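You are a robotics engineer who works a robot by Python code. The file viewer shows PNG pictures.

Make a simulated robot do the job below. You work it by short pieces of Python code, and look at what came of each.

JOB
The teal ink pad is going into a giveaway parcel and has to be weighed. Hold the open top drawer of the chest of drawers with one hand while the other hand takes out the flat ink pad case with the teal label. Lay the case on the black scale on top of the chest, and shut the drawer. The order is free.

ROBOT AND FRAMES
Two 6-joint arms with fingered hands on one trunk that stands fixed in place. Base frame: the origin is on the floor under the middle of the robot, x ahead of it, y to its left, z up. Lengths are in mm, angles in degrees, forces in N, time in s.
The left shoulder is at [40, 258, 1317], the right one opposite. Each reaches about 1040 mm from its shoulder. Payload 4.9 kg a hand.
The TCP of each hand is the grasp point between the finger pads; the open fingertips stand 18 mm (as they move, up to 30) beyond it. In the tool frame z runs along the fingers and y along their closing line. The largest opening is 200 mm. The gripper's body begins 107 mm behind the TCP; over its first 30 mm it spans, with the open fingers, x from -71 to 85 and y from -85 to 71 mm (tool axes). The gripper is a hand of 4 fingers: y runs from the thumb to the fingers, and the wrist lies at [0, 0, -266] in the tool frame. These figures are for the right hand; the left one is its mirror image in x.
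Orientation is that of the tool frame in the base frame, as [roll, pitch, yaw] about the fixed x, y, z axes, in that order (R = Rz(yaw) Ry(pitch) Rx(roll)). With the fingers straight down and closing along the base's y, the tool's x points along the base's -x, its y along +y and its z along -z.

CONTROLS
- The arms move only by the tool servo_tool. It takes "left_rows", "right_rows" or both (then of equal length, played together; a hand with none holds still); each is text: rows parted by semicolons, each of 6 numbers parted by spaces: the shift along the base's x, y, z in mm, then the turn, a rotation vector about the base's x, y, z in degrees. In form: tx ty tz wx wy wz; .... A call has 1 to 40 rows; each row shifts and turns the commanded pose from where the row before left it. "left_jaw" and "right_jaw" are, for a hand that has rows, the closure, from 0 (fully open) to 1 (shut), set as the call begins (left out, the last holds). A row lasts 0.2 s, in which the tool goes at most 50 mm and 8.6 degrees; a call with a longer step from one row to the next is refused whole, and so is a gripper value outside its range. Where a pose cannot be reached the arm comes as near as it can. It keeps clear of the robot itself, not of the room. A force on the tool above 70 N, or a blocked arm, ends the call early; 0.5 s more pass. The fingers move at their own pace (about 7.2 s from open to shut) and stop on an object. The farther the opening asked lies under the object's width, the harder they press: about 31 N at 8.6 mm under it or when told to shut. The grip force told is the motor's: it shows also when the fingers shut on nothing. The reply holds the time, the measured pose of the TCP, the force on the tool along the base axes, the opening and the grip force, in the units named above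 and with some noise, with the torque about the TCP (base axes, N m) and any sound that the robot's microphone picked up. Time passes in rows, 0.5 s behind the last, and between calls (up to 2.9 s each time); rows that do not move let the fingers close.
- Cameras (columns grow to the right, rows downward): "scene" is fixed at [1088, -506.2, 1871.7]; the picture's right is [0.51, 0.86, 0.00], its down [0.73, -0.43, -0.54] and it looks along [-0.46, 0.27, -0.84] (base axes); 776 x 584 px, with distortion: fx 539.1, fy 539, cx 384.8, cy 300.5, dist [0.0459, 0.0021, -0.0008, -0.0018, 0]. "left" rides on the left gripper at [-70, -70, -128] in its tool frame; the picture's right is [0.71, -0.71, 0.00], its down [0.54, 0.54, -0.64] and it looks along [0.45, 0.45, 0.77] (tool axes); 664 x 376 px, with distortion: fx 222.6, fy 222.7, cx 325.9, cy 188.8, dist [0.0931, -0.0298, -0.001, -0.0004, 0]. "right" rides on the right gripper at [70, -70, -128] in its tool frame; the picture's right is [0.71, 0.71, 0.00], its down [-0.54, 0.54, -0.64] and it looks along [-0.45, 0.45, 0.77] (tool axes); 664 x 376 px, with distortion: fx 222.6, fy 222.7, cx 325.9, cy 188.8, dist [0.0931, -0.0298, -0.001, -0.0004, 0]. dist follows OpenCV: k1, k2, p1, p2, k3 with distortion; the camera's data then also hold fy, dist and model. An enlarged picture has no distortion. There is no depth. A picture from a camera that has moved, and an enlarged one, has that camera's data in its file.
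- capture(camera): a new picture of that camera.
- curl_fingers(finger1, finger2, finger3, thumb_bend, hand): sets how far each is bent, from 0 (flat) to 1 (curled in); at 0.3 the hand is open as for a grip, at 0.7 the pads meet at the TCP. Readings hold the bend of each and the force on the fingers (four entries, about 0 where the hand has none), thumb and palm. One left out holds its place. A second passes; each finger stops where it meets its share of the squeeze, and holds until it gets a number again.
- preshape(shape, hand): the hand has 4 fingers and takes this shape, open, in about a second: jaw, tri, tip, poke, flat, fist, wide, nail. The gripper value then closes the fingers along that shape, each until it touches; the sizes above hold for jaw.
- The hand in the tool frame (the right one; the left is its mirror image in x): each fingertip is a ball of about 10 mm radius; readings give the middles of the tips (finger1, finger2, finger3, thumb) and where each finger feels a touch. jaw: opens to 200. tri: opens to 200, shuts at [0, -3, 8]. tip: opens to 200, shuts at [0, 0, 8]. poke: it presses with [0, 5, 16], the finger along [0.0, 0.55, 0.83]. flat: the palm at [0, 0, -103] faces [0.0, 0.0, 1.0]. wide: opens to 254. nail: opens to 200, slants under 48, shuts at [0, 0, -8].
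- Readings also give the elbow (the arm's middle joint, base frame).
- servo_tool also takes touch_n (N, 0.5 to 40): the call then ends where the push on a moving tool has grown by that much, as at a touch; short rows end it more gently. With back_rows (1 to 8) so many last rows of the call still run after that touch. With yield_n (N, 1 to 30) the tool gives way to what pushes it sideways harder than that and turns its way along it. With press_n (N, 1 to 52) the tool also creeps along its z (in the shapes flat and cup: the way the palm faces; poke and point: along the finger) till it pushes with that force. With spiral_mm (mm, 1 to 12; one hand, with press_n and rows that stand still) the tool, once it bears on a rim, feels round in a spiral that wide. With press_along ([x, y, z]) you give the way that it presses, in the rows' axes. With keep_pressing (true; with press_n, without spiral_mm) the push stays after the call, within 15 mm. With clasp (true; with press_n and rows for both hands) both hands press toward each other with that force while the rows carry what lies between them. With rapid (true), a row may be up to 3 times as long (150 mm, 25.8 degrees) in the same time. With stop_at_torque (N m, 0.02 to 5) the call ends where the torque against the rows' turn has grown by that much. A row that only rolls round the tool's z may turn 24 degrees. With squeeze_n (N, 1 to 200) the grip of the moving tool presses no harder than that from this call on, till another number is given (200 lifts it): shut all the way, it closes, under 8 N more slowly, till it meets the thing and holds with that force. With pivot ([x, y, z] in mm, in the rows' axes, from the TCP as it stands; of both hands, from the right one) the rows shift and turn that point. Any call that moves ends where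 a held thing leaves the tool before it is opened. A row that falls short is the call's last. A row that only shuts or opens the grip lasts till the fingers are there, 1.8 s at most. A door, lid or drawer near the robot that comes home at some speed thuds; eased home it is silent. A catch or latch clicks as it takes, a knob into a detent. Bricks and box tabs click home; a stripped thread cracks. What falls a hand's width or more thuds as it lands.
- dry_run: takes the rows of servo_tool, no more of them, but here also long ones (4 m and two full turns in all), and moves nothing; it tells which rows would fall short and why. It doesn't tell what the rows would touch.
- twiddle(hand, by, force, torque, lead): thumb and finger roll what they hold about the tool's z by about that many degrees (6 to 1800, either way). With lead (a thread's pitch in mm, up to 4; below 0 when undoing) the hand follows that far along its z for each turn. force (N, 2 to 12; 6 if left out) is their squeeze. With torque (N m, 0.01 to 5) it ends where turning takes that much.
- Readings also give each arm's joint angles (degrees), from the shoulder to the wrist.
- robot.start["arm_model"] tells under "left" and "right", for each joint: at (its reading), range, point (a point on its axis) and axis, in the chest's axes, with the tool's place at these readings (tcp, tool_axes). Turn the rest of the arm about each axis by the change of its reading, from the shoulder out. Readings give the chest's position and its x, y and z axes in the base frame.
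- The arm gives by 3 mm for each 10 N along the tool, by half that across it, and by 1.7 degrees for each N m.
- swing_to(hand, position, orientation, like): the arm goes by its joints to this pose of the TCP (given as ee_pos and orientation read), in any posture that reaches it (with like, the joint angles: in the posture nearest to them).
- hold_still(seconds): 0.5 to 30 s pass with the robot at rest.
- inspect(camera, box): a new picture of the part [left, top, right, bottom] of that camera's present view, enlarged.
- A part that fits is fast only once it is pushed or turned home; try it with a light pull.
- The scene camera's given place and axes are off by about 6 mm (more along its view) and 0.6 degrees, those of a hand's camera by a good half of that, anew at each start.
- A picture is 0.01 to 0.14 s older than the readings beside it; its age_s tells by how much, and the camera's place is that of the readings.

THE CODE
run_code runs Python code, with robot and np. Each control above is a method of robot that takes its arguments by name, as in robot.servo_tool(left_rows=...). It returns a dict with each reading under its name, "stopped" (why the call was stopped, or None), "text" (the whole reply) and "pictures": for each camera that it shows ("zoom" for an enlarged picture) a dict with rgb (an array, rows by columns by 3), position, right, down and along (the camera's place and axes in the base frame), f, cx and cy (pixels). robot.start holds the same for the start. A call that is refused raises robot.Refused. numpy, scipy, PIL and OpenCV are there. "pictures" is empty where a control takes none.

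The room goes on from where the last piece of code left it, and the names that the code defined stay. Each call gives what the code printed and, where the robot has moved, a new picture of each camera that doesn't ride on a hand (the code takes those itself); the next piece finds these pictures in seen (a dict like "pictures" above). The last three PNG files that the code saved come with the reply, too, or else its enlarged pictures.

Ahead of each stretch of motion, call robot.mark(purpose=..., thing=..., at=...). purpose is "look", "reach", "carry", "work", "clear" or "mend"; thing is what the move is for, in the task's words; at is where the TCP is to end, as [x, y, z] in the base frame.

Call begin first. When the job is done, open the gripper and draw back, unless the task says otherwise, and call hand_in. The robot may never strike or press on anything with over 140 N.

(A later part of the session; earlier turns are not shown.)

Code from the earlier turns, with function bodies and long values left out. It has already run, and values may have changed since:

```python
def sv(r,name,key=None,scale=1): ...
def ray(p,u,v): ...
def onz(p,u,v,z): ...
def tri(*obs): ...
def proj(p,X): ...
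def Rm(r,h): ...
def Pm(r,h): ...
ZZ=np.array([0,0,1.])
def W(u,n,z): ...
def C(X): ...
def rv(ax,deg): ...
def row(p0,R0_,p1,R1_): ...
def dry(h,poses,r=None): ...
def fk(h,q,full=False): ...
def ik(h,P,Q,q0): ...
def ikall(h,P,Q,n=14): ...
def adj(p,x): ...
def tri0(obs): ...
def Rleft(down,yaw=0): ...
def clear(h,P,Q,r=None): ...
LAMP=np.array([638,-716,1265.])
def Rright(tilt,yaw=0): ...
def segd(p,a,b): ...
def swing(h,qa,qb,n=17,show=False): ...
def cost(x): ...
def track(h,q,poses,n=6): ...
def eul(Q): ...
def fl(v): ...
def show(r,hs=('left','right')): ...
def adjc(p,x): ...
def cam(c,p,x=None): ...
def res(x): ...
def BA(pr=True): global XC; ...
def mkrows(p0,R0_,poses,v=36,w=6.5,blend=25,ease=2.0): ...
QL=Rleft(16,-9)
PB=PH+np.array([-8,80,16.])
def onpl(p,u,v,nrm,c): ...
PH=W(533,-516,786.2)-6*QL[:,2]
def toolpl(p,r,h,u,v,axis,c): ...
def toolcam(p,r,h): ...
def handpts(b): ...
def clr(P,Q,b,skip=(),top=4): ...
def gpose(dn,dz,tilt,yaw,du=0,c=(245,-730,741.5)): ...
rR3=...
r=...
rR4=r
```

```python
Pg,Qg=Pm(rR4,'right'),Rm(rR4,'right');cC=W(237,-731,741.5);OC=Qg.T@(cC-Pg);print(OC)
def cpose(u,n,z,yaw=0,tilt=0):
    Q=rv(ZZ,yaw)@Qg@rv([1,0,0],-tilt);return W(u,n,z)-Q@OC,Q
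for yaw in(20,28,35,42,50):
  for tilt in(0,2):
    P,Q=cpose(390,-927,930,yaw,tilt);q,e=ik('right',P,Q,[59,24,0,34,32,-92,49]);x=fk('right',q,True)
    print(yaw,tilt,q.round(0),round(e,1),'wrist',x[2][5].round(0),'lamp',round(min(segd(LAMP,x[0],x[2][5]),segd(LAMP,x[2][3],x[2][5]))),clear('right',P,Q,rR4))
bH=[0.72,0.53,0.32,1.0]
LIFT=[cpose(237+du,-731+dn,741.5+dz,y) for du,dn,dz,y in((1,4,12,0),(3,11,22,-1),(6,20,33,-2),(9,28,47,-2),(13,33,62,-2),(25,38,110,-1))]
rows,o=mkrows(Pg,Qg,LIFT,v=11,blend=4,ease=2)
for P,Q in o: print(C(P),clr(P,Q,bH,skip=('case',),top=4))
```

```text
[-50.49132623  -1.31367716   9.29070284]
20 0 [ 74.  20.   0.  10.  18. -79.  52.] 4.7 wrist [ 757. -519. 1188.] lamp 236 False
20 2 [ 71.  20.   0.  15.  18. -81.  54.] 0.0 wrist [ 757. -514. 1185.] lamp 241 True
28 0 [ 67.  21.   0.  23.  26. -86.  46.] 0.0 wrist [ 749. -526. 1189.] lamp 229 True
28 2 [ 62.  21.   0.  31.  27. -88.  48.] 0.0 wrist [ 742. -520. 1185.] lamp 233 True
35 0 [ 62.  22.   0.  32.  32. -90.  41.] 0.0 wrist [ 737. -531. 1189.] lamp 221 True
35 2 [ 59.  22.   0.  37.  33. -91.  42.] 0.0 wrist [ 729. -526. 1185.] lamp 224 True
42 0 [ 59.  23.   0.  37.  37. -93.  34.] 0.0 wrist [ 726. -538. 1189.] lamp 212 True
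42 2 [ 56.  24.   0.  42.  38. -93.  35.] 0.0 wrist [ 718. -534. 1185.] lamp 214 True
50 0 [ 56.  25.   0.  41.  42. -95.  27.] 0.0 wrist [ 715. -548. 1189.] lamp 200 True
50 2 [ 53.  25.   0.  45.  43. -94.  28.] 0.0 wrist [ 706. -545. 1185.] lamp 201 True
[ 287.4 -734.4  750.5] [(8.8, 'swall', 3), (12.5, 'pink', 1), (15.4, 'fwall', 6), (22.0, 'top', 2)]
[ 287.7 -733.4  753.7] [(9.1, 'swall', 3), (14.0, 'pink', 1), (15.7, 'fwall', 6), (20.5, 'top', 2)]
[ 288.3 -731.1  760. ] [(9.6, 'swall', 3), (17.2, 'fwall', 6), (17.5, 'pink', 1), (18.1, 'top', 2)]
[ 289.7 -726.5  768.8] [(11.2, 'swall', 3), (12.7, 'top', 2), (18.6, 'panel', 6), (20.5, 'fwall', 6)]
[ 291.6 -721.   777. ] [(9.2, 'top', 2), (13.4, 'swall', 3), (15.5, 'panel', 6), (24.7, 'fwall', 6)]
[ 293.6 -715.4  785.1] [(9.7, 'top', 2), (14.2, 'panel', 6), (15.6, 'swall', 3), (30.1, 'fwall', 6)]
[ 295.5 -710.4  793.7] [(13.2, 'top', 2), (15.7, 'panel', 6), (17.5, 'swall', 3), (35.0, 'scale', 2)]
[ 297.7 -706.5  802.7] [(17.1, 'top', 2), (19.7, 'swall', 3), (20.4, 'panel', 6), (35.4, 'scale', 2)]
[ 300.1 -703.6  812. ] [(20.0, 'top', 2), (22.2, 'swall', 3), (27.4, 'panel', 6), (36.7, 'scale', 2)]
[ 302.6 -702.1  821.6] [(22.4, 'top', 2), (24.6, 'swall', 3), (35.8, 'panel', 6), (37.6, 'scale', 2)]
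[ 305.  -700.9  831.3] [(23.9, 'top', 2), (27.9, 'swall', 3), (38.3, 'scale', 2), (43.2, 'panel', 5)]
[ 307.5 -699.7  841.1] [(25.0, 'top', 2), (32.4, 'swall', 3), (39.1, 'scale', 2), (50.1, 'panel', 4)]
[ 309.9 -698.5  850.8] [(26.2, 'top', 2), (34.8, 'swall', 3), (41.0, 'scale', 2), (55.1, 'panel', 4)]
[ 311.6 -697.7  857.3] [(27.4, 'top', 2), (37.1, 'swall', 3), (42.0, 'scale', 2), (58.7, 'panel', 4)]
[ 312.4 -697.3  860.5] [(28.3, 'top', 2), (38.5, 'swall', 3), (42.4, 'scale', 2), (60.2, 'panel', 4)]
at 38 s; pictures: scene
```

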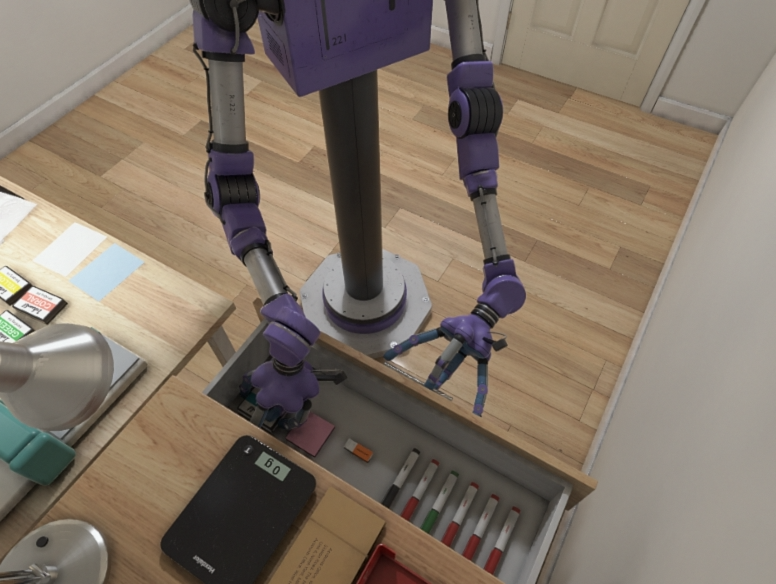

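```python
PL,QLp=cpose(390,-927,930,31)
robot.mark(purpose='carry',thing='ink pad case with the teal label',at=fl(PL))
r=robot.servo_tool(right_rows=rows);show(r);print(r.get('right_touch'));rR5=r
ZR10=sv(robot.inspect(camera='right',box=[250,85,390,205]),'a.png',scale=2)
ZH7=sv(robot.inspect(camera='scene',box=[210,320,380,450]),'b.png')
R5=sv(robot.capture(camera='right'),'r5.png',scale=1.5)
```

```text
t 41.6 stopped None
left [712.9, -190.8, 786.8] [ 532.8 -510.6  786.8] [-105.8, -0.3, -160.3] F [2.1, -2.4, -0.8] w 7.9 g 18.4
   q [44.2, -15.7, 0.0, 14.7, -115.0, 58.6, -130.8] bend [0.26, 0.7, 0.26, 0.68] ff [0.0, 16.4, 0.1, 0.0, 16.4, 0.0] tips [[-115.3, 0.1, 6.7], [-0.6, 10.0, 8.2], [116.4, 0.5, 7.6], [-0.8, -13.7, 8.3]]
right [609.1, -459.9, 861.6] [ 312.2 -696.4  861.6] [159.6, 0.2, 21.7] F [0.5, -0.3, -1.0] w 48.3 g 6.9
   q [20.3, 16.9, 0.0, 91.3, 44.3, -129.8, 109.5] bend [0.72, 0.53, 0.31, 1.0] ff [6.7, 0.0, 6.7, 0.0, 0.0, 0.1] tips [[5.1, 0.7, 3.7], [0.4, 51.7, 7.7], [-107.1, 0.2, 6.4], [0.1, 34.9, -49.0]]
[[-2.2, 1.5, 4.8], None, [-99.7, -0.8, 0.5], None]
at 42 s; pictures: scene, a.png, b.png, r5.png
```

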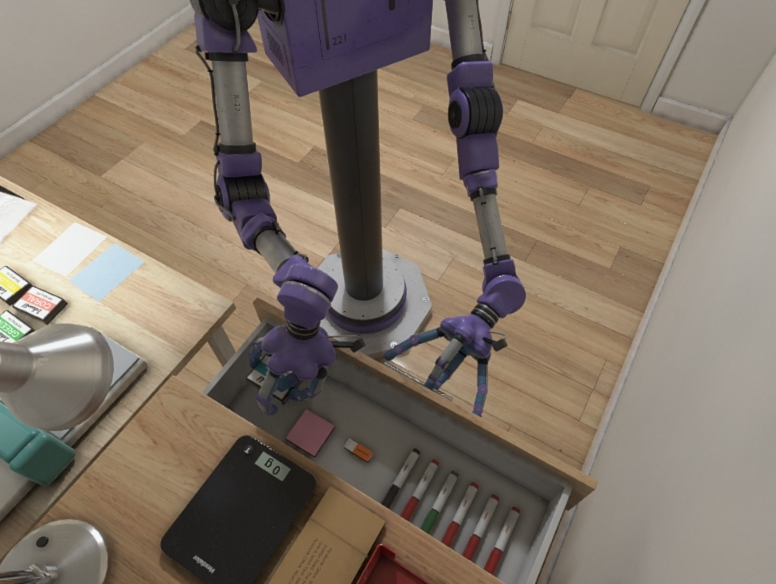

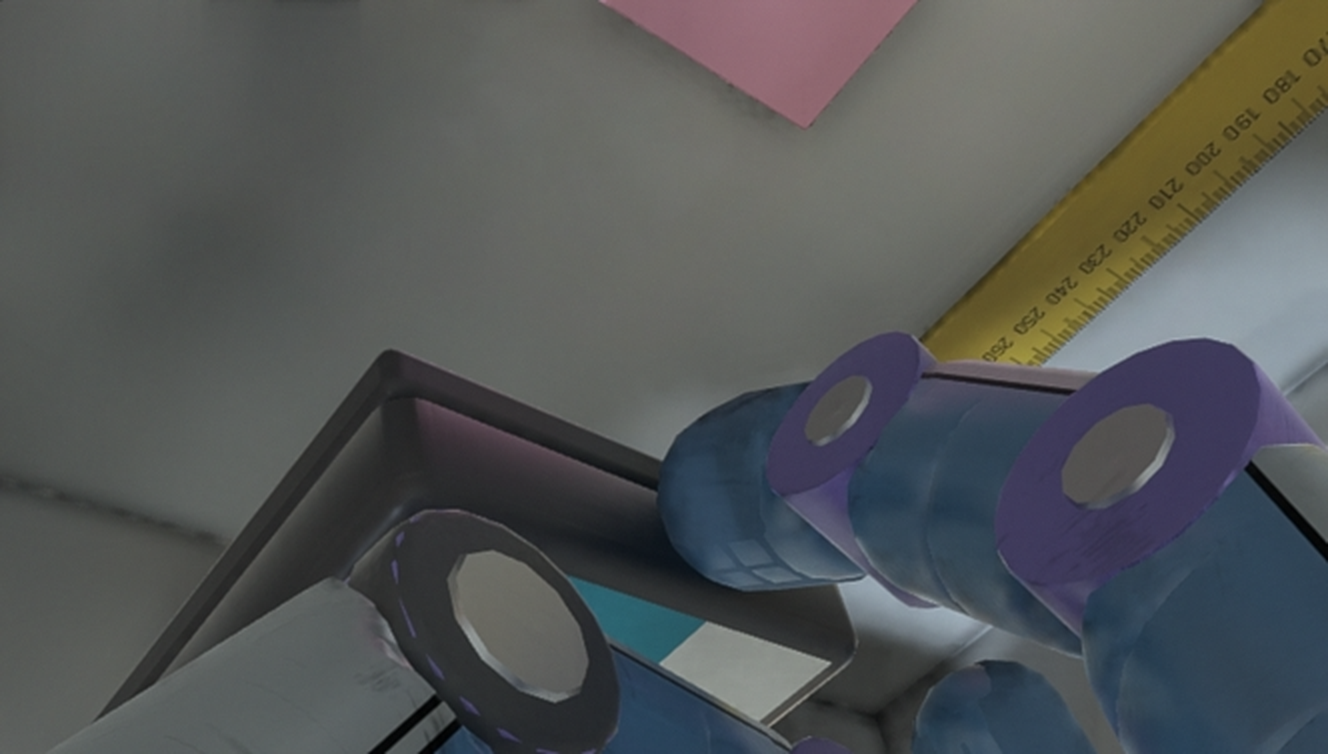

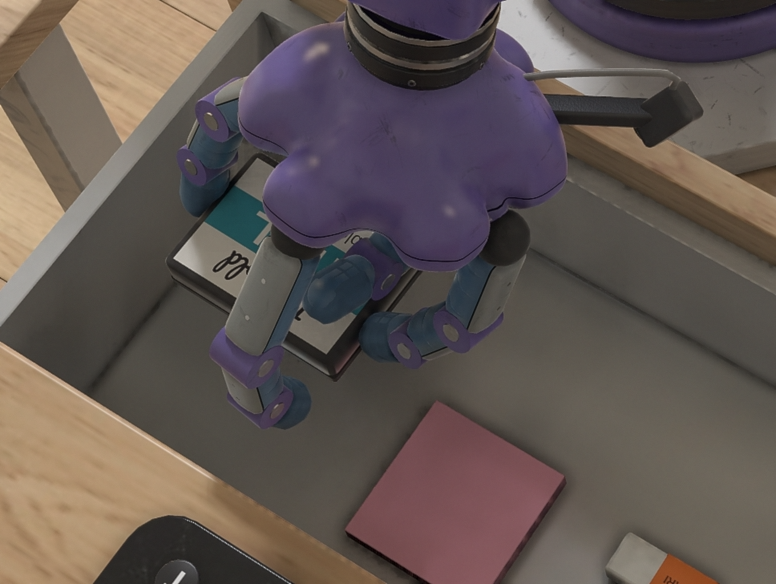

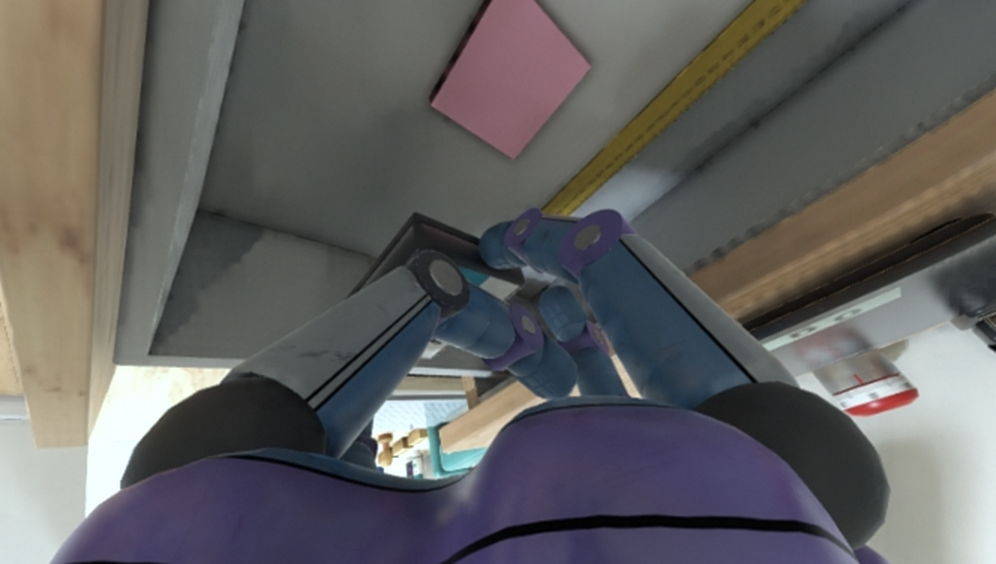

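```python
CAR=[cpose(290,-712,940,6),cpose(330,-780,972,16),cpose(384,-912,965,30),cpose(390,-927,940,31)]
rows,o=mkrows(Pm(rR5,'right'),Rm(rR5,'right'),CAR,v=22,blend=14,ease=3)
q=np.array(rR5['right_joint angles']);ok=True
for P,Q in o:
    q,e=ik('right',P,Q,q);x=fk('right',q,True);c_=clr(P,Q,bH,skip=('case',),top=2);lm=min(segd(LAMP,x[0],x[2][5]),segd(LAMP,x[2][3],x[2][5]))
    print(C(P+Q@OC),q.round(0),round(e,1),round(lm),c_);ok&=(e<0.5 and lm>205 and c_[0][0]>8)
t=robot.dry_run(right_rows=rows)['text'];print(t)
if ok and 'every row' in t:
    r=robot.servo_tool(right_rows=rows);show(r);print(r.get('right_touch'));rR6=r
    print('case',C(Pm(r,'right')+Rm(r,'right')@OC))
    ZH8=sv(robot.inspect(camera='scene',box=[100,380,372,584]),'b.png')
    R6=sv(robot.capture(camera='right'),'r6.png',scale=2)
```

```text
[ 261.8 -692.2  852.6] [  20.   17.    0.   91.   44. -130.  110.] 0.0 381 [(29.7, 'top', 2), (38.6, 'swall', 3)]
[ 263.4 -693.3  857.5] [  21.   17.    0.   92.   45. -130.  110.] 0.0 378 [(30.3, 'top', 2), (41.4, 'swall', 3)]
[ 266.5 -695.5  867.2] [  21.   17.    0.   92.   46. -132.  110.] 0.0 374 [(33.2, 'top', 2), (41.0, 'scale', 2)]
[ 271.1 -698.8  881.8] [  23.   17.    0.   92.   48. -134.  109.] 0.0 368 [(35.2, 'top', 2), (40.0, 'scale', 2)]
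[ 277.4 -703.2  901.2] [  25.   18.    0.   92.   50. -137.  109.] 0.0 359 [(40.1, 'top', 2), (44.7, 'scale', 2)]
[ 283.8 -707.9  920.4] [  27.   18.    0.   92.   53. -140.  109.] 0.0 351 [(46.6, 'scale', 2), (51.0, 'top', 2)]
[ 291.1 -715.7  937.1] [  29.   18.    0.   91.   54. -141.  108.] 0.0 342 [(49.7, 'scale', 2), (61.8, 'top', 2)]
[ 300.6 -730.4  948.3] [  31.   19.    0.   89.   54. -140.  104.] 0.0 330 [(49.4, 'scale', 2), (68.1, 'top', 2)]
[ 311.1 -748.2  957. ] [  34.   19.    0.   86.   53. -137.   99.] 0.0 317 [(50.4, 'scale', 2), (69.5, 'top', 3)]
[ 321.7 -766.4  965.1] [  37.   20.    0.   82.   52. -134.   94.] 0.0 304 [(55.7, 'scale', 2), (68.2, 'top', 3)]
[ 331.6 -785.5  970.1] [  39.   20.    0.   79.   50. -131.   88.] 0.0 292 [(51.5, 'scale', 3), (70.0, 'top', 3)]
[ 340.3 -805.9  970.5] [  42.   21.    0.   74.   48. -127.   83.] 0.0 279 [(46.2, 'scale', 3), (70.4, 'top', 3)]
[ 348.8 -826.8  969.5] [  44.   21.    0.   69.   46. -122.   77.] 0.0 267 [(43.1, 'scale', 3), (69.4, 'top', 3)]
[ 357.3 -847.7  968.4] [  47.   21.    0.   64.   44. -117.   71.] 0.0 255 [(41.3, 'scale', 3), (68.3, 'top', 3)]
[ 365.9 -868.6  967.3] [  51.   22.    0.   57.   41. -112.   65.] 0.0 244 [(40.2, 'scale', 3), (67.2, 'top', 3)]
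[ 374.5 -889.3  965.9] [  54.   22.    0.   50.   38. -107.   58.] 0.0 234 [(38.8, 'scale', 3), (65.8, 'top', 3)]
[ 382.2 -907.9  961.3] [  59.   22.    0.   42.   35. -101.   52.] 0.0 226 [(34.1, 'scale', 3), (59.9, 'env', 1)]
[ 386.6 -918.5  952.3] [ 61.  22.   0.  36.  33. -96.  48.] 0.0 223 [(25.1, 'scale', 3), (50.5, 'env', 1)]
[ 388.9 -924.3  944.2] [ 63.  22.   0.  31.  31. -92.  46.] 0.0 223 [(17.1, 'scale', 3), (43.3, 'env', 1)]
[ 390. -927.  940.] [ 65.  22.   0.  29.  29. -90.  45.] 0.0 223 [(12.9, 'scale', 3), (39.8, 'env', 1)]
every row is in reach
right fingertips at the last pose, as now bent (base frame): [[821.0, -579.0, 945.0], [859.0, -613.0, 959.0], [755.0, -670.0, 943.0], [830.0, -592.0, 1007.0]]
t 45.9 stopped None
left [713.0, -190.5, 786.8] [ 533.  -510.4  786.8] [-105.8, -0.3, -160.3] F [1.5, -2.7, 0.0] w 6.5 g 17.9
   q [44.2, -15.7, 0.0, 14.8, -115.1, 58.7, -130.7] bend [0.26, 0.7, 0.26, 0.68] ff [0.1, 15.8, 0.0, 0.1, 16.1, 0.0] tips [[-115.3, 0.1, 6.7], [-0.6, 10.0, 8.2], [116.4, 0.5, 7.6], [-0.8, -13.7, 8.3]]
right [816.6, -582.3, 949.2] [ 435.1 -903.7  949.2] [160.1, 0.1, 53.3] F [-0.7, 0.4, -0.8] w 48.2 g 7.2
   q [64.6, 21.4, 0.0, 28.8, 29.5, -90.6, 45.2] bend [0.72, 0.53, 0.31, 1.0] ff [6.7, 0.0, 6.8, 0.1, 0.0, 0.0] tips [[5.1, 0.7, 3.7], [0.4, 51.7, 7.7], [-107.1, 0.2, 6.4], [0.1, 34.9, -49.0]]
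[[-3.1, 1.7, 4.6], None, [-99.7, -0.7, 1.3], None]
case [ 389.9 -926.4  940.1]
at 46 s; pictures: scene, b.png, r6.png
```

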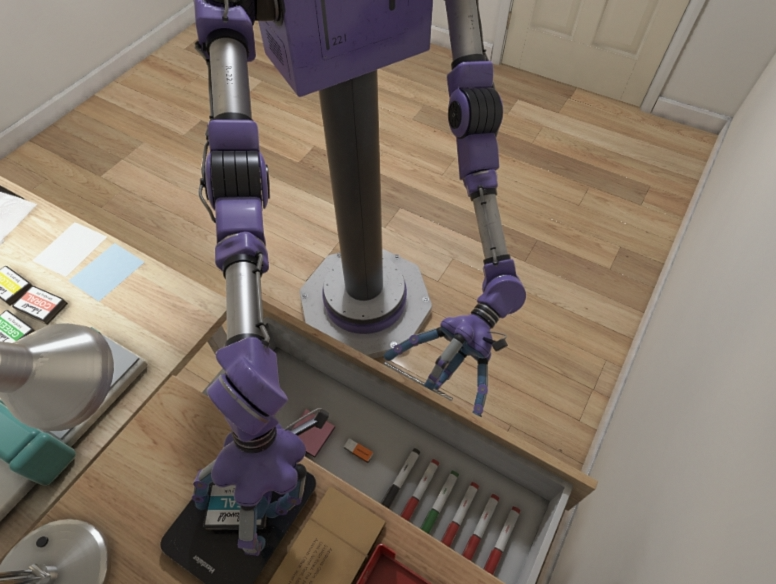

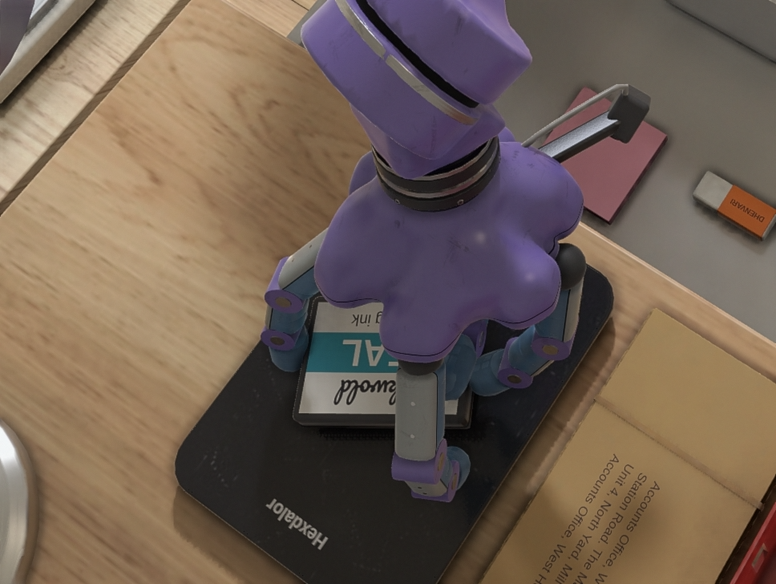

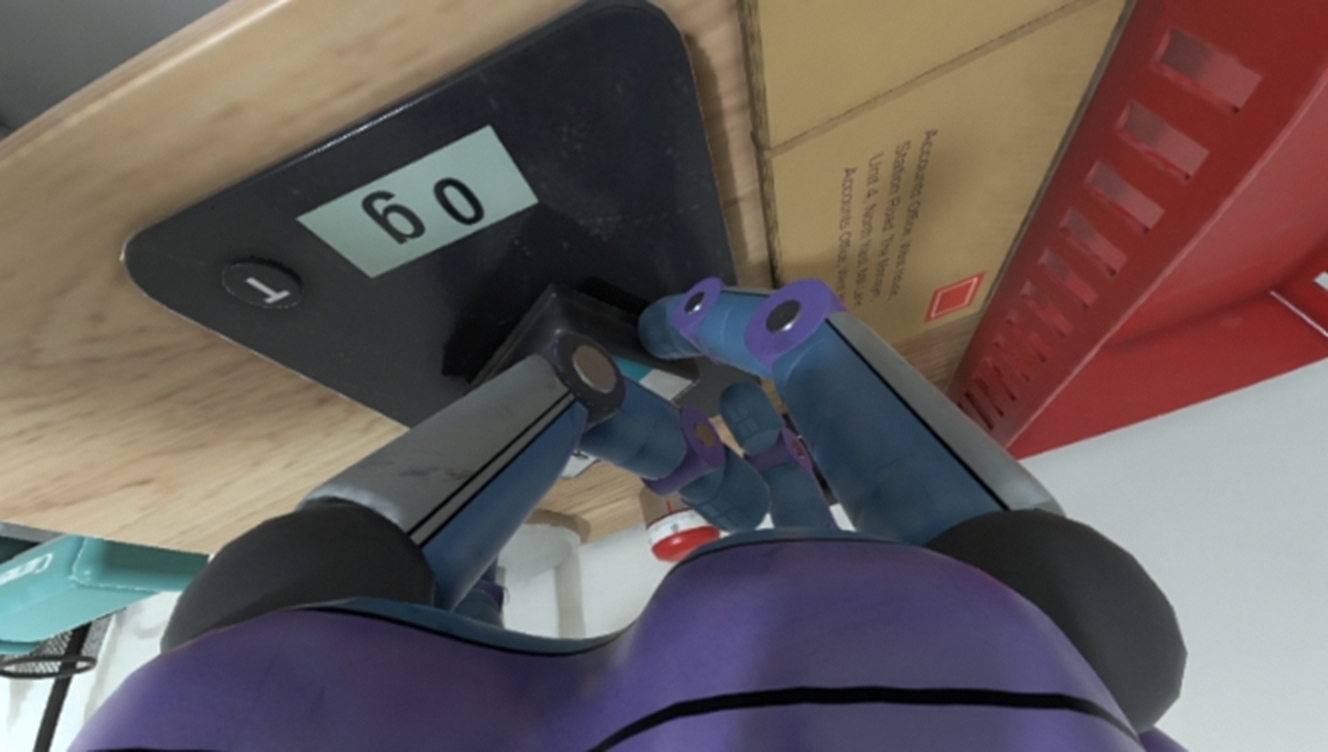

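```python
rows=';'.join(['0 0 -2 0 0 0']*3+['0 0 -1 0 0 0']*8)
r=robot.servo_tool(right_rows=rows,touch_n=1.5);show(r);print(r.get('right_touch'));rR7=r
print('case',C(Pm(r,'right')+Rm(r,'right')@OC))
R7=sv(robot.capture(camera='right'),'r7.png',scale=2)
```

```text
t 48.5 stopped None
left [712.9, -190.5, 786.9] [ 532.9 -510.4  786.9] [-105.8, -0.3, -160.3] F [1.0, -2.5, -0.9] w 6.5 g 17.9
   q [44.2, -15.7, 0.0, 14.8, -115.1, 58.7, -130.7] bend [0.26, 0.7, 0.26, 0.68] ff [0.0, 15.9, 0.1, 0.0, 16.0, 0.1] tips [[-115.3, 0.1, 6.7], [-0.6, 10.0, 8.2], [116.4, 0.5, 7.6], [-0.8, -13.7, 8.3]]
right [816.7, -582.3, 935.8] [ 435.2 -903.7  935.8] [160.0, 0.3, 53.8] F [0.8, -0.6, 0.8] w 48.2 g 6.3
   q [64.9, 21.2, 0.0, 26.3, 28.2, -87.6, 43.6] bend [0.72, 0.53, 0.31, 1.0] ff [6.6, 0.0, 6.6, 0.0, 0.0, 0.1] tips [[3.7, -0.4, 4.0], [0.4, 51.7, 7.7], [-107.1, 0.2, 6.4], [-0.2, 35.3, -47.9]]
[[-2.9, 0.3, 4.4], None, [-99.6, -0.8, 1.1], None]
case [ 390.2 -926.8  926.9]
at 48 s; pictures: scene, r7.png
```

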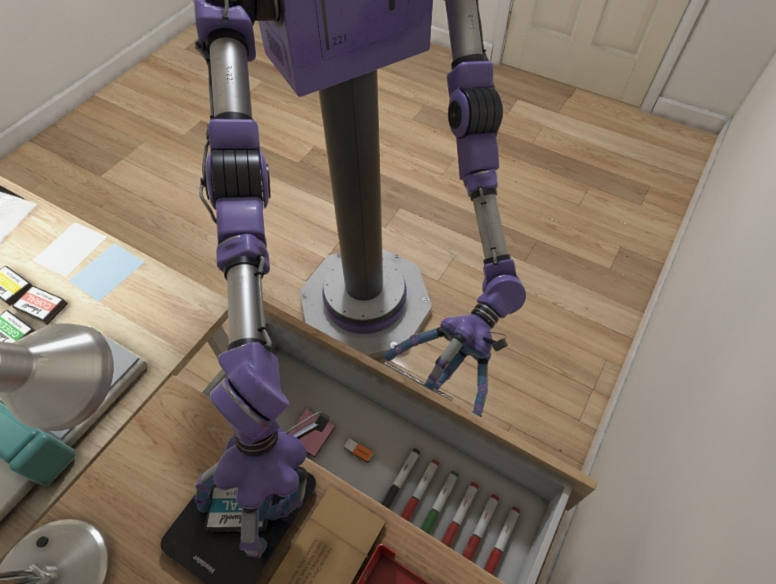

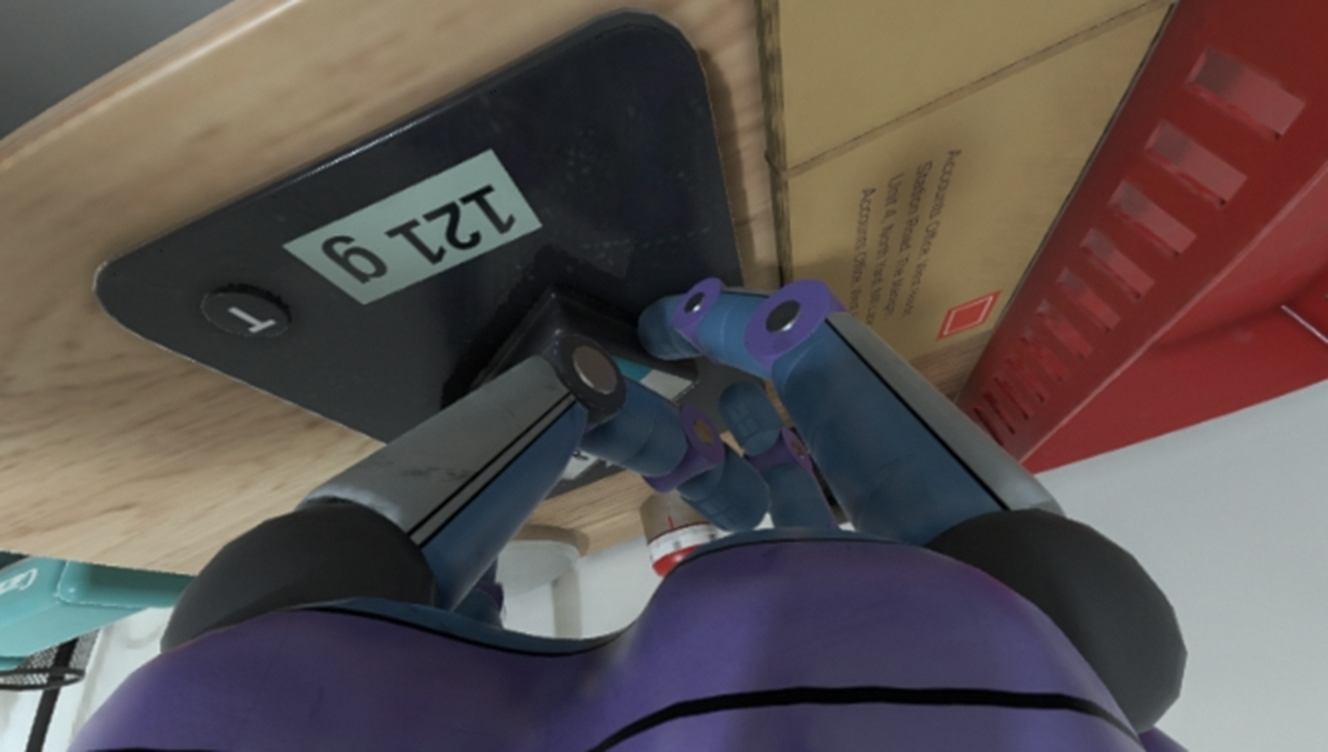

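```python
robot.mark(purpose='clear',thing='ink pad case with the teal label',at=fl(Pm(rR7,'right')+[0,0,45]))
r=robot.curl_fingers(finger1=0.665,finger3=0.21,hand='right');show(r);print(r.get('right_touch'));rR8=r
R8=sv(robot.capture(camera='right'),'r8.png',scale=1.5)
ZH9=sv(robot.inspect(camera='scene',box=[150,430,340,573]),'b.png')
```

```text
t 49.7 stopped None
left [712.8, -190.5, 787.0] [ 532.9 -510.3  787. ] [-105.8, -0.3, -160.3] F [1.9, -1.7, 0.7] w 6.5 g 17.9
   q [44.2, -15.7, 0.0, 14.8, -115.1, 58.6, -130.7] bend [0.26, 0.7, 0.26, 0.68] ff [0.0, 16.0, 0.0, 0.0, 15.5, 0.2] tips [[-115.3, 0.1, 6.7], [-0.6, 10.0, 8.2], [116.4, 0.5, 7.6], [-0.8, -13.7, 8.3]]
right [818.4, -582.8, 939.6] [ 436.4 -905.   939.6] [159.8, 0.0, 53.7] F [-1.5, -1.3, 6.8] w 54.6 g 3.6
   q [64.7, 21.4, 0.0, 27.0, 28.6, -88.0, 43.6] bend [0.66, 0.53, 0.21, 0.99] ff [6.9, 0.0, 0.1, 0.0, 0.0, 0.0] tips [[21.7, 0.9, 8.1], [0.4, 51.7, 7.7], [-124.6, -0.1, 1.3], [-0.7, 36.0, -49.1]]
[[19.1, -5.1, 19.9], None, None, None]
at 50 s; pictures: scene, r8.png, b.png
```

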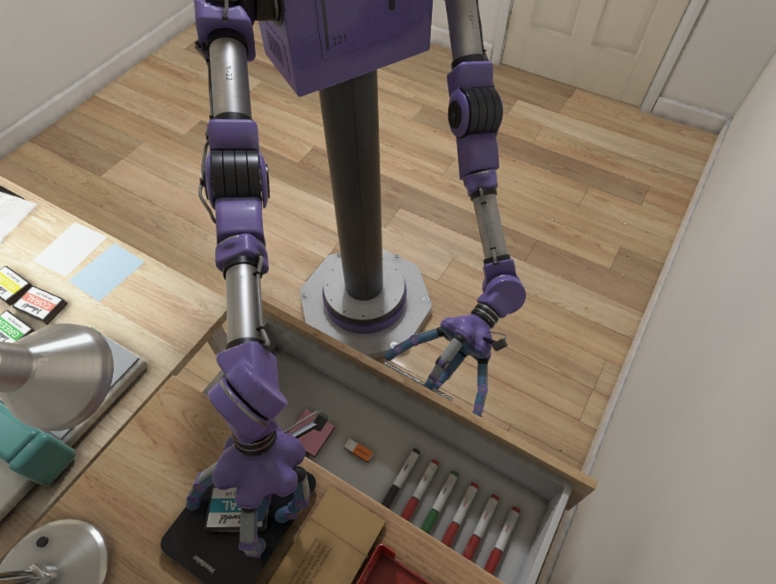

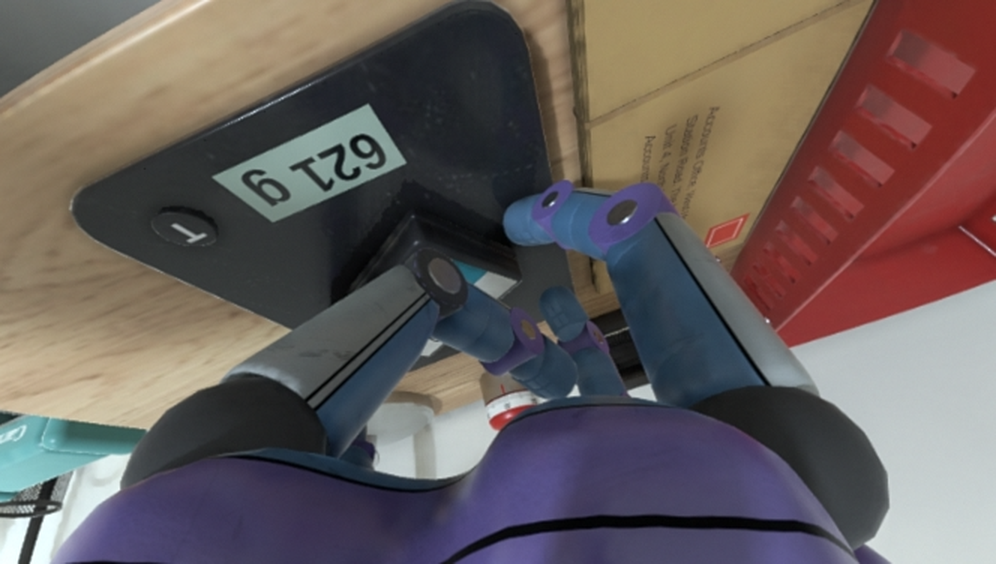

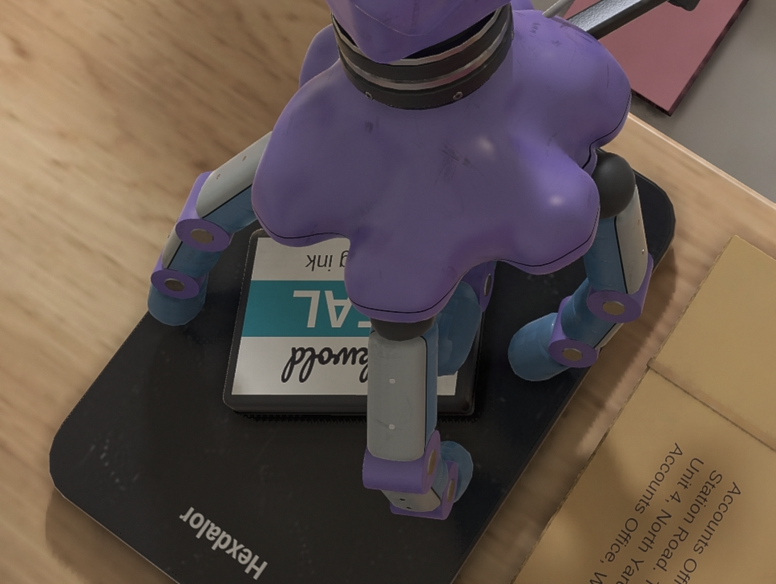

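```python
P7,Q7=Pm(rR7,'right'),Rm(rR7,'right')
PUp=P7+W(0,22,62)
rows,o=mkrows(P7,Q7,[(P7+[0,0,28],Q7),(PUp,Q7)],v=16,blend=8,ease=2)
n=len(o)-1
t=robot.dry_run(right_rows=rows)['text'];print(n,t)
if 'every row' in t:
    robot.mark(purpose='clear',thing='ink pad case on the scale, and the drawer handle',at=fl(PUp))
    r=robot.servo_tool(right_rows=rows,left_rows=';'.join(['0 0 0 0 0 0']*n),left_jaw=0.8);show(r);rR9=r
    R9=sv(robot.capture(camera='right'),'r9.png',scale=1.5)
    ZL7=sv(robot.inspect(camera='left',box=[230,90,440,230]),'a.png')
```

```text
7 every row is in reach
right fingertips at the last pose, as now bent (base frame): [[822.0, -548.0, 989.0], [848.0, -593.0, 1007.0], [733.0, -663.0, 996.0], [820.0, -572.0, 1055.0]]
t 51.7 stopped None
left [714.1, -190.1, 786.8] [ 534.2 -510.6  786.8] [-105.9, -0.3, -160.3] F [-0.1, -0.2, -0.3] w 41.0 g 0.0
   q [44.2, -15.7, 0.0, 14.9, -115.2, 58.7, -130.7] bend [0.0, 0.62, 0.0, 0.62] ff [0.0, 0.0, 0.0, 0.1, 0.0, 0.0] tips [[-145.7, -0.2, -13.4], [-0.4, 29.8, 7.9], [145.7, 0.1, -14.0], [-0.5, -30.3, 8.0]]
right [807.5, -563.0, 995.6] [ 436.4 -882.4  995.6] [160.0, 0.1, 53.8] F [0.5, 0.6, -0.4] w 54.6 g 0.2
   q [60.3, 21.4, 0.0, 43.4, 36.7, -104.4, 52.3] bend [0.66, 0.53, 0.21, 0.99] ff [0.0, 0.0, 0.0, 0.0, 0.1, 0.1] tips [[19.6, 0.2, 8.4], [0.4, 51.7, 7.7], [-124.6, -0.1, 1.3], [-0.7, 36.0, -49.1]]
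at 52 s; pictures: scene, r9.png, a.png
```

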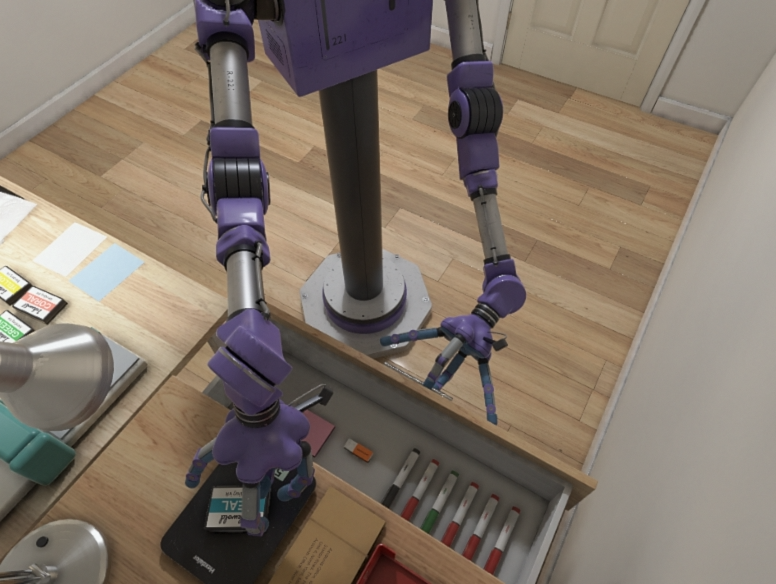

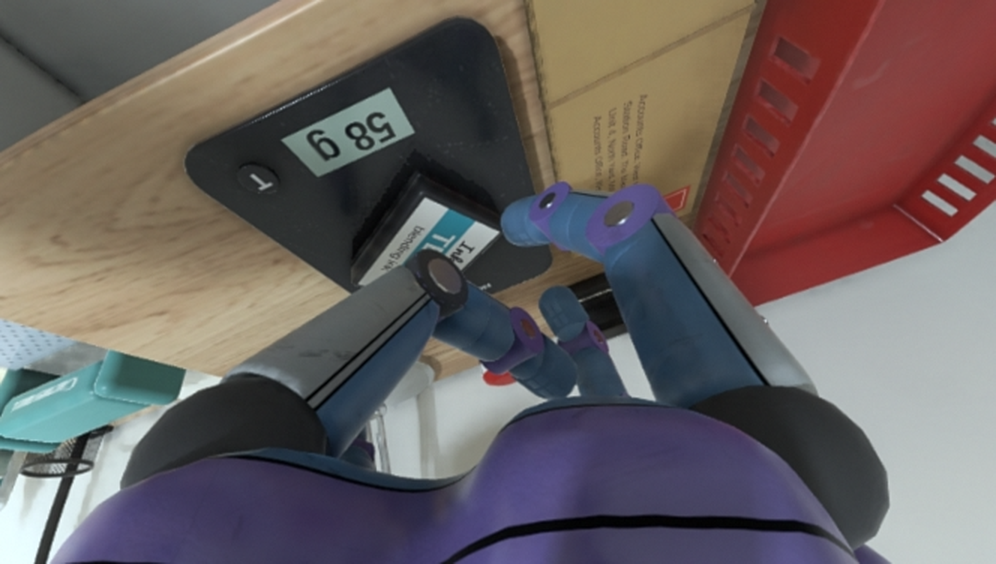

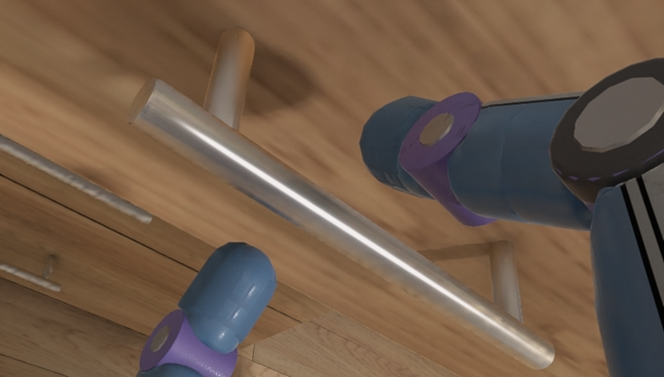

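```python
TIP=np.array([0,0,8.])
def tpose(u,n,z,tilt,yaw):
    Q=Rright(tilt,yaw);return W(u,n,z)-Q@TIP,Q
P9,Q9=Pm(rR9,'right'),Rm(rR9,'right')
for u,t0,y0 in((440,22,40),(460,22,40),(480,22,45),(500,22,45),(500,20,35)):
    A=[tpose(u,-555,918,t0,y0),tpose(u,-525,890,t0,y0),tpose(u,-530,848,t0,y0),tpose(u,-783,848,42,25)]
    print(u,t0,y0,dry('right',A,rR9).split('\n')[0])
    if u in(460,500): track('right',np.array(rR9['right_joint angles']),A,n=1)
PLr=PH+np.array([-60,250,105.])
print(dry('left',[(PB,QL),(PLr,QL)],rR9))
track('left',np.array(rR9['left_joint angles']),[(PB,QL),(PLr,QL)],n=3)
```

```text
440 22 40 every row is in reach
460 22 40 every row is in reach
    [  24.   -5.    0.   98.   32. -126.   62.] 0.0 [ 458.1 -552.7  925.4] lamp 501 margin 5.1
    [  20.   -9.    0.   99.   24. -121.   59.] 0.0 [ 458.1 -522.7  897.4] lamp 534 margin -0.8
    [  18.   -8.    0.   95.   21. -113.   56.] 0.0 [ 458.1 -527.7  855.4] lamp 541 margin -0.2
    [ 27.  11.   0.  74.   8. -78.  58.] 0.0 [ 457.7 -778.1  853.9] lamp 418 margin 22.3
480 22 45 every row is in reach
500 22 45 every row is in reach
    [  28.   -6.    0.   91.   30. -121.   56.] 0.0 [ 497.9 -552.9  925.4] lamp 509 margin 5.8
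    [  24.  -10.    0.   92.   23. -117.   53.] 0.0 [ 497.9 -522.9  897.4] lamp 541 margin 0.5
    [  23.   -9.    0.   88.   21. -109.   51.] 0.0 [ 497.9 -527.9  855.4] lamp 548 margin 1.0
    [ 33.   8.   0.  65.   4. -75.  58.] 0.0 [ 497.7 -778.1  853.9] lamp 436 margin 21.5
500 20 35 every row is in reach
    [  30.   -7.    0.   88.   28. -125.   67.] 0.0 [ 498.4 -552.8  925.5] lamp 520 margin 5.2
    [  27.  -11.    0.   89.   21. -120.   65.] 0.0 [ 498.4 -522.8  897.5] lamp 552 margin 0.1
    [  25.  -10.    0.   85.   18. -113.   62.] 0.0 [ 498.4 -527.8  855.5] lamp 558 margin 0.6
    [ 33.   8.   0.  65.   4. -75.  58.] 0.0 [ 497.7 -778.1  853.9] lamp 436 margin 21.5
every row is in reach
left fingertips at the last pose, as now bent (base frame): [[786.0, 121.0, 897.0], [653.0, 60.0, 862.0], [511.0, 23.0, 896.0], [658.0, 45.0, 920.0]]
    [  36.  -14.    0.   31. -124.   63. -123.] 0.0 [ 545.1 -485.5  794.5] lamp 730 margin 0.0
    [  32.  -13.    0.   39. -127.   67. -119.] 0.0 [ 555.3 -461.2  800.7] lamp 746 margin 0.3
    [  29.  -11.    0.   45. -129.   70. -118.] 0.0 [ 565.6 -436.9  806.9] lamp 762 margin 1.1
    [  22.   -7.    0.   61. -133.   78. -112.] 0.0 [ 577.6 -378.7  835.6] lamp 791 margin 2.6
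    [  18.   -2.    0.   71. -132.   83. -109.] 0.0 [ 589.7 -320.5  864.2] lamp 824 margin 6.3
    [  15.    5.    0.   80. -129.   87. -105.] 0.0 [ 601.8 -262.3  892.9] lamp 861 margin 11.9
at 52 s; pictures: scene
```

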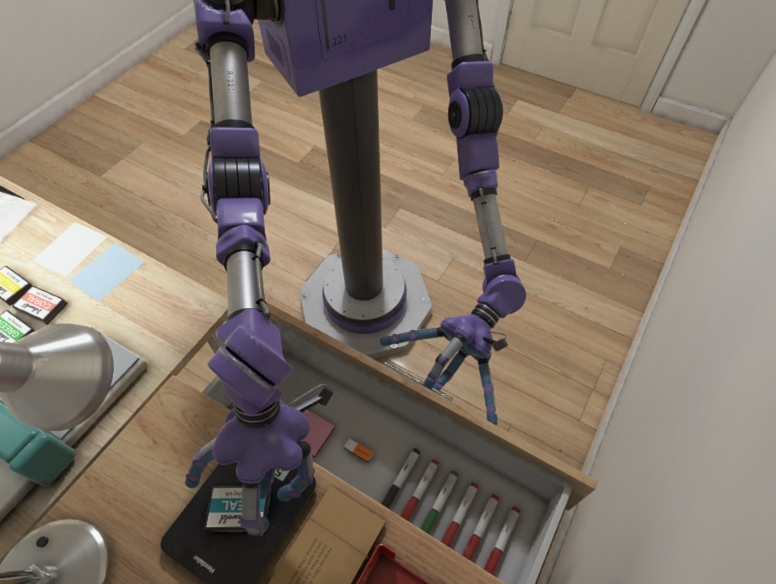

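```python
A1=tpose(490,-531,908,22,42)
rr,o=mkrows(P9,Q9,[tpose(483,-590,935,22,40),A1],v=22,blend=14,ease=3)
lr,ol=mkrows(PH,QL,[(PB,QL),(PLr,QL)],v=26,blend=12,ease=2)
rr=rr.split(';');lr=lr.split(';');n=max(len(rr),len(lr));print(len(rr),len(lr))
rr+=['0 0 0 0 0 0']*(n-len(rr));lr+=['0 0 0 0 0 0']*(n-len(lr))
t=robot.dry_run(right_rows=';'.join(rr),left_rows=';'.join(lr))['text'];print(t)
if 'every row' in t:
    robot.mark(purpose='reach',thing='front of the top drawer, to shut it',at=fl(tpose(490,-545,848,22,42)[0]))
    r=robot.preshape(shape='poke',hand='right');show(r,['right'])
    r=robot.servo_tool(right_rows=';'.join(rr),left_rows=';'.join(lr),left_jaw=0.45);show(r);rR10=r
    R10=sv(robot.capture(camera='right'),'r10.png',scale=1.5)
    ZH10=sv(robot.inspect(camera='scene',box=[320,260,520,410]),'b.png')
```

```text
20 13
every row is in reach
left fingertips at the last pose, as now bent (base frame): [[787.0, 121.0, 896.0], [654.0, 60.0, 861.0], [512.0, 23.0, 896.0], [659.0, 45.0, 919.0]]
right fingertips at the last pose, as now bent (base frame): [[691.0, -210.0, 909.0], [730.0, -245.0, 928.0], [641.0, -345.0, 915.0], [695.0, -233.0, 975.0]]
t 53.3 stopped None
right [807.5, -563.2, 995.8] [ 436.3 -882.6  995.8] [160.0, 0.1, 53.8] F [-0.4, -0.7, 0.6] w 0.3 g 0.1
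   q [60.3, 21.4, 0.0, 43.3, 36.7, -104.4, 52.2] bend [0.75, 0.75, 0.75, 0.8] ff [0.1, 0.0, 0.1, 0.0, 0.0, 0.0] tips [[32.1, 0.1, -35.9], [1.2, 33.0, -37.9], [-32.5, 0.2, -36.3], [0.1, 1.3, 8.1]]
t 57.8 stopped None
left [653.9, 59.0, 893.5] [ 601.4 -263.3  893.5] [-105.6, 0.2, -160.4] F [-0.6, -0.3, -0.5] w 109.4 g 0.0
   q [15.1, 5.0, 0.0, 79.2, -128.3, 87.1, -106.1] bend [0.0, 0.48, 0.0, 0.48] ff [0.0, 0.0, 0.1, 0.0, 0.0, 0.1] tips [[-145.7, -0.2, -13.4], [-0.1, 64.6, 8.2], [145.7, 0.1, -14.0], [-0.3, -64.3, 7.4]]
right [680.8, -228.4, 915.2] [ 486.6 -528.1  915.2] [158.1, -0.3, 70.2] F [-0.7, 0.2, 0.5] w 0.3 g 0.0
   q [25.0, -9.5, 0.0, 94.3, 25.3, -121.7, 58.6] bend [0.75, 0.75, 0.75, 0.81] ff [0.1, 0.0, 0.0, 0.0, 0.0, 0.0] tips [[34.2, 0.2, -37.8], [0.3, 33.9, -39.3], [-33.6, 0.5, -38.2], [0.4, 0.2, 7.9]]
at 58 s; pictures: scene, r10.png, b.png
```

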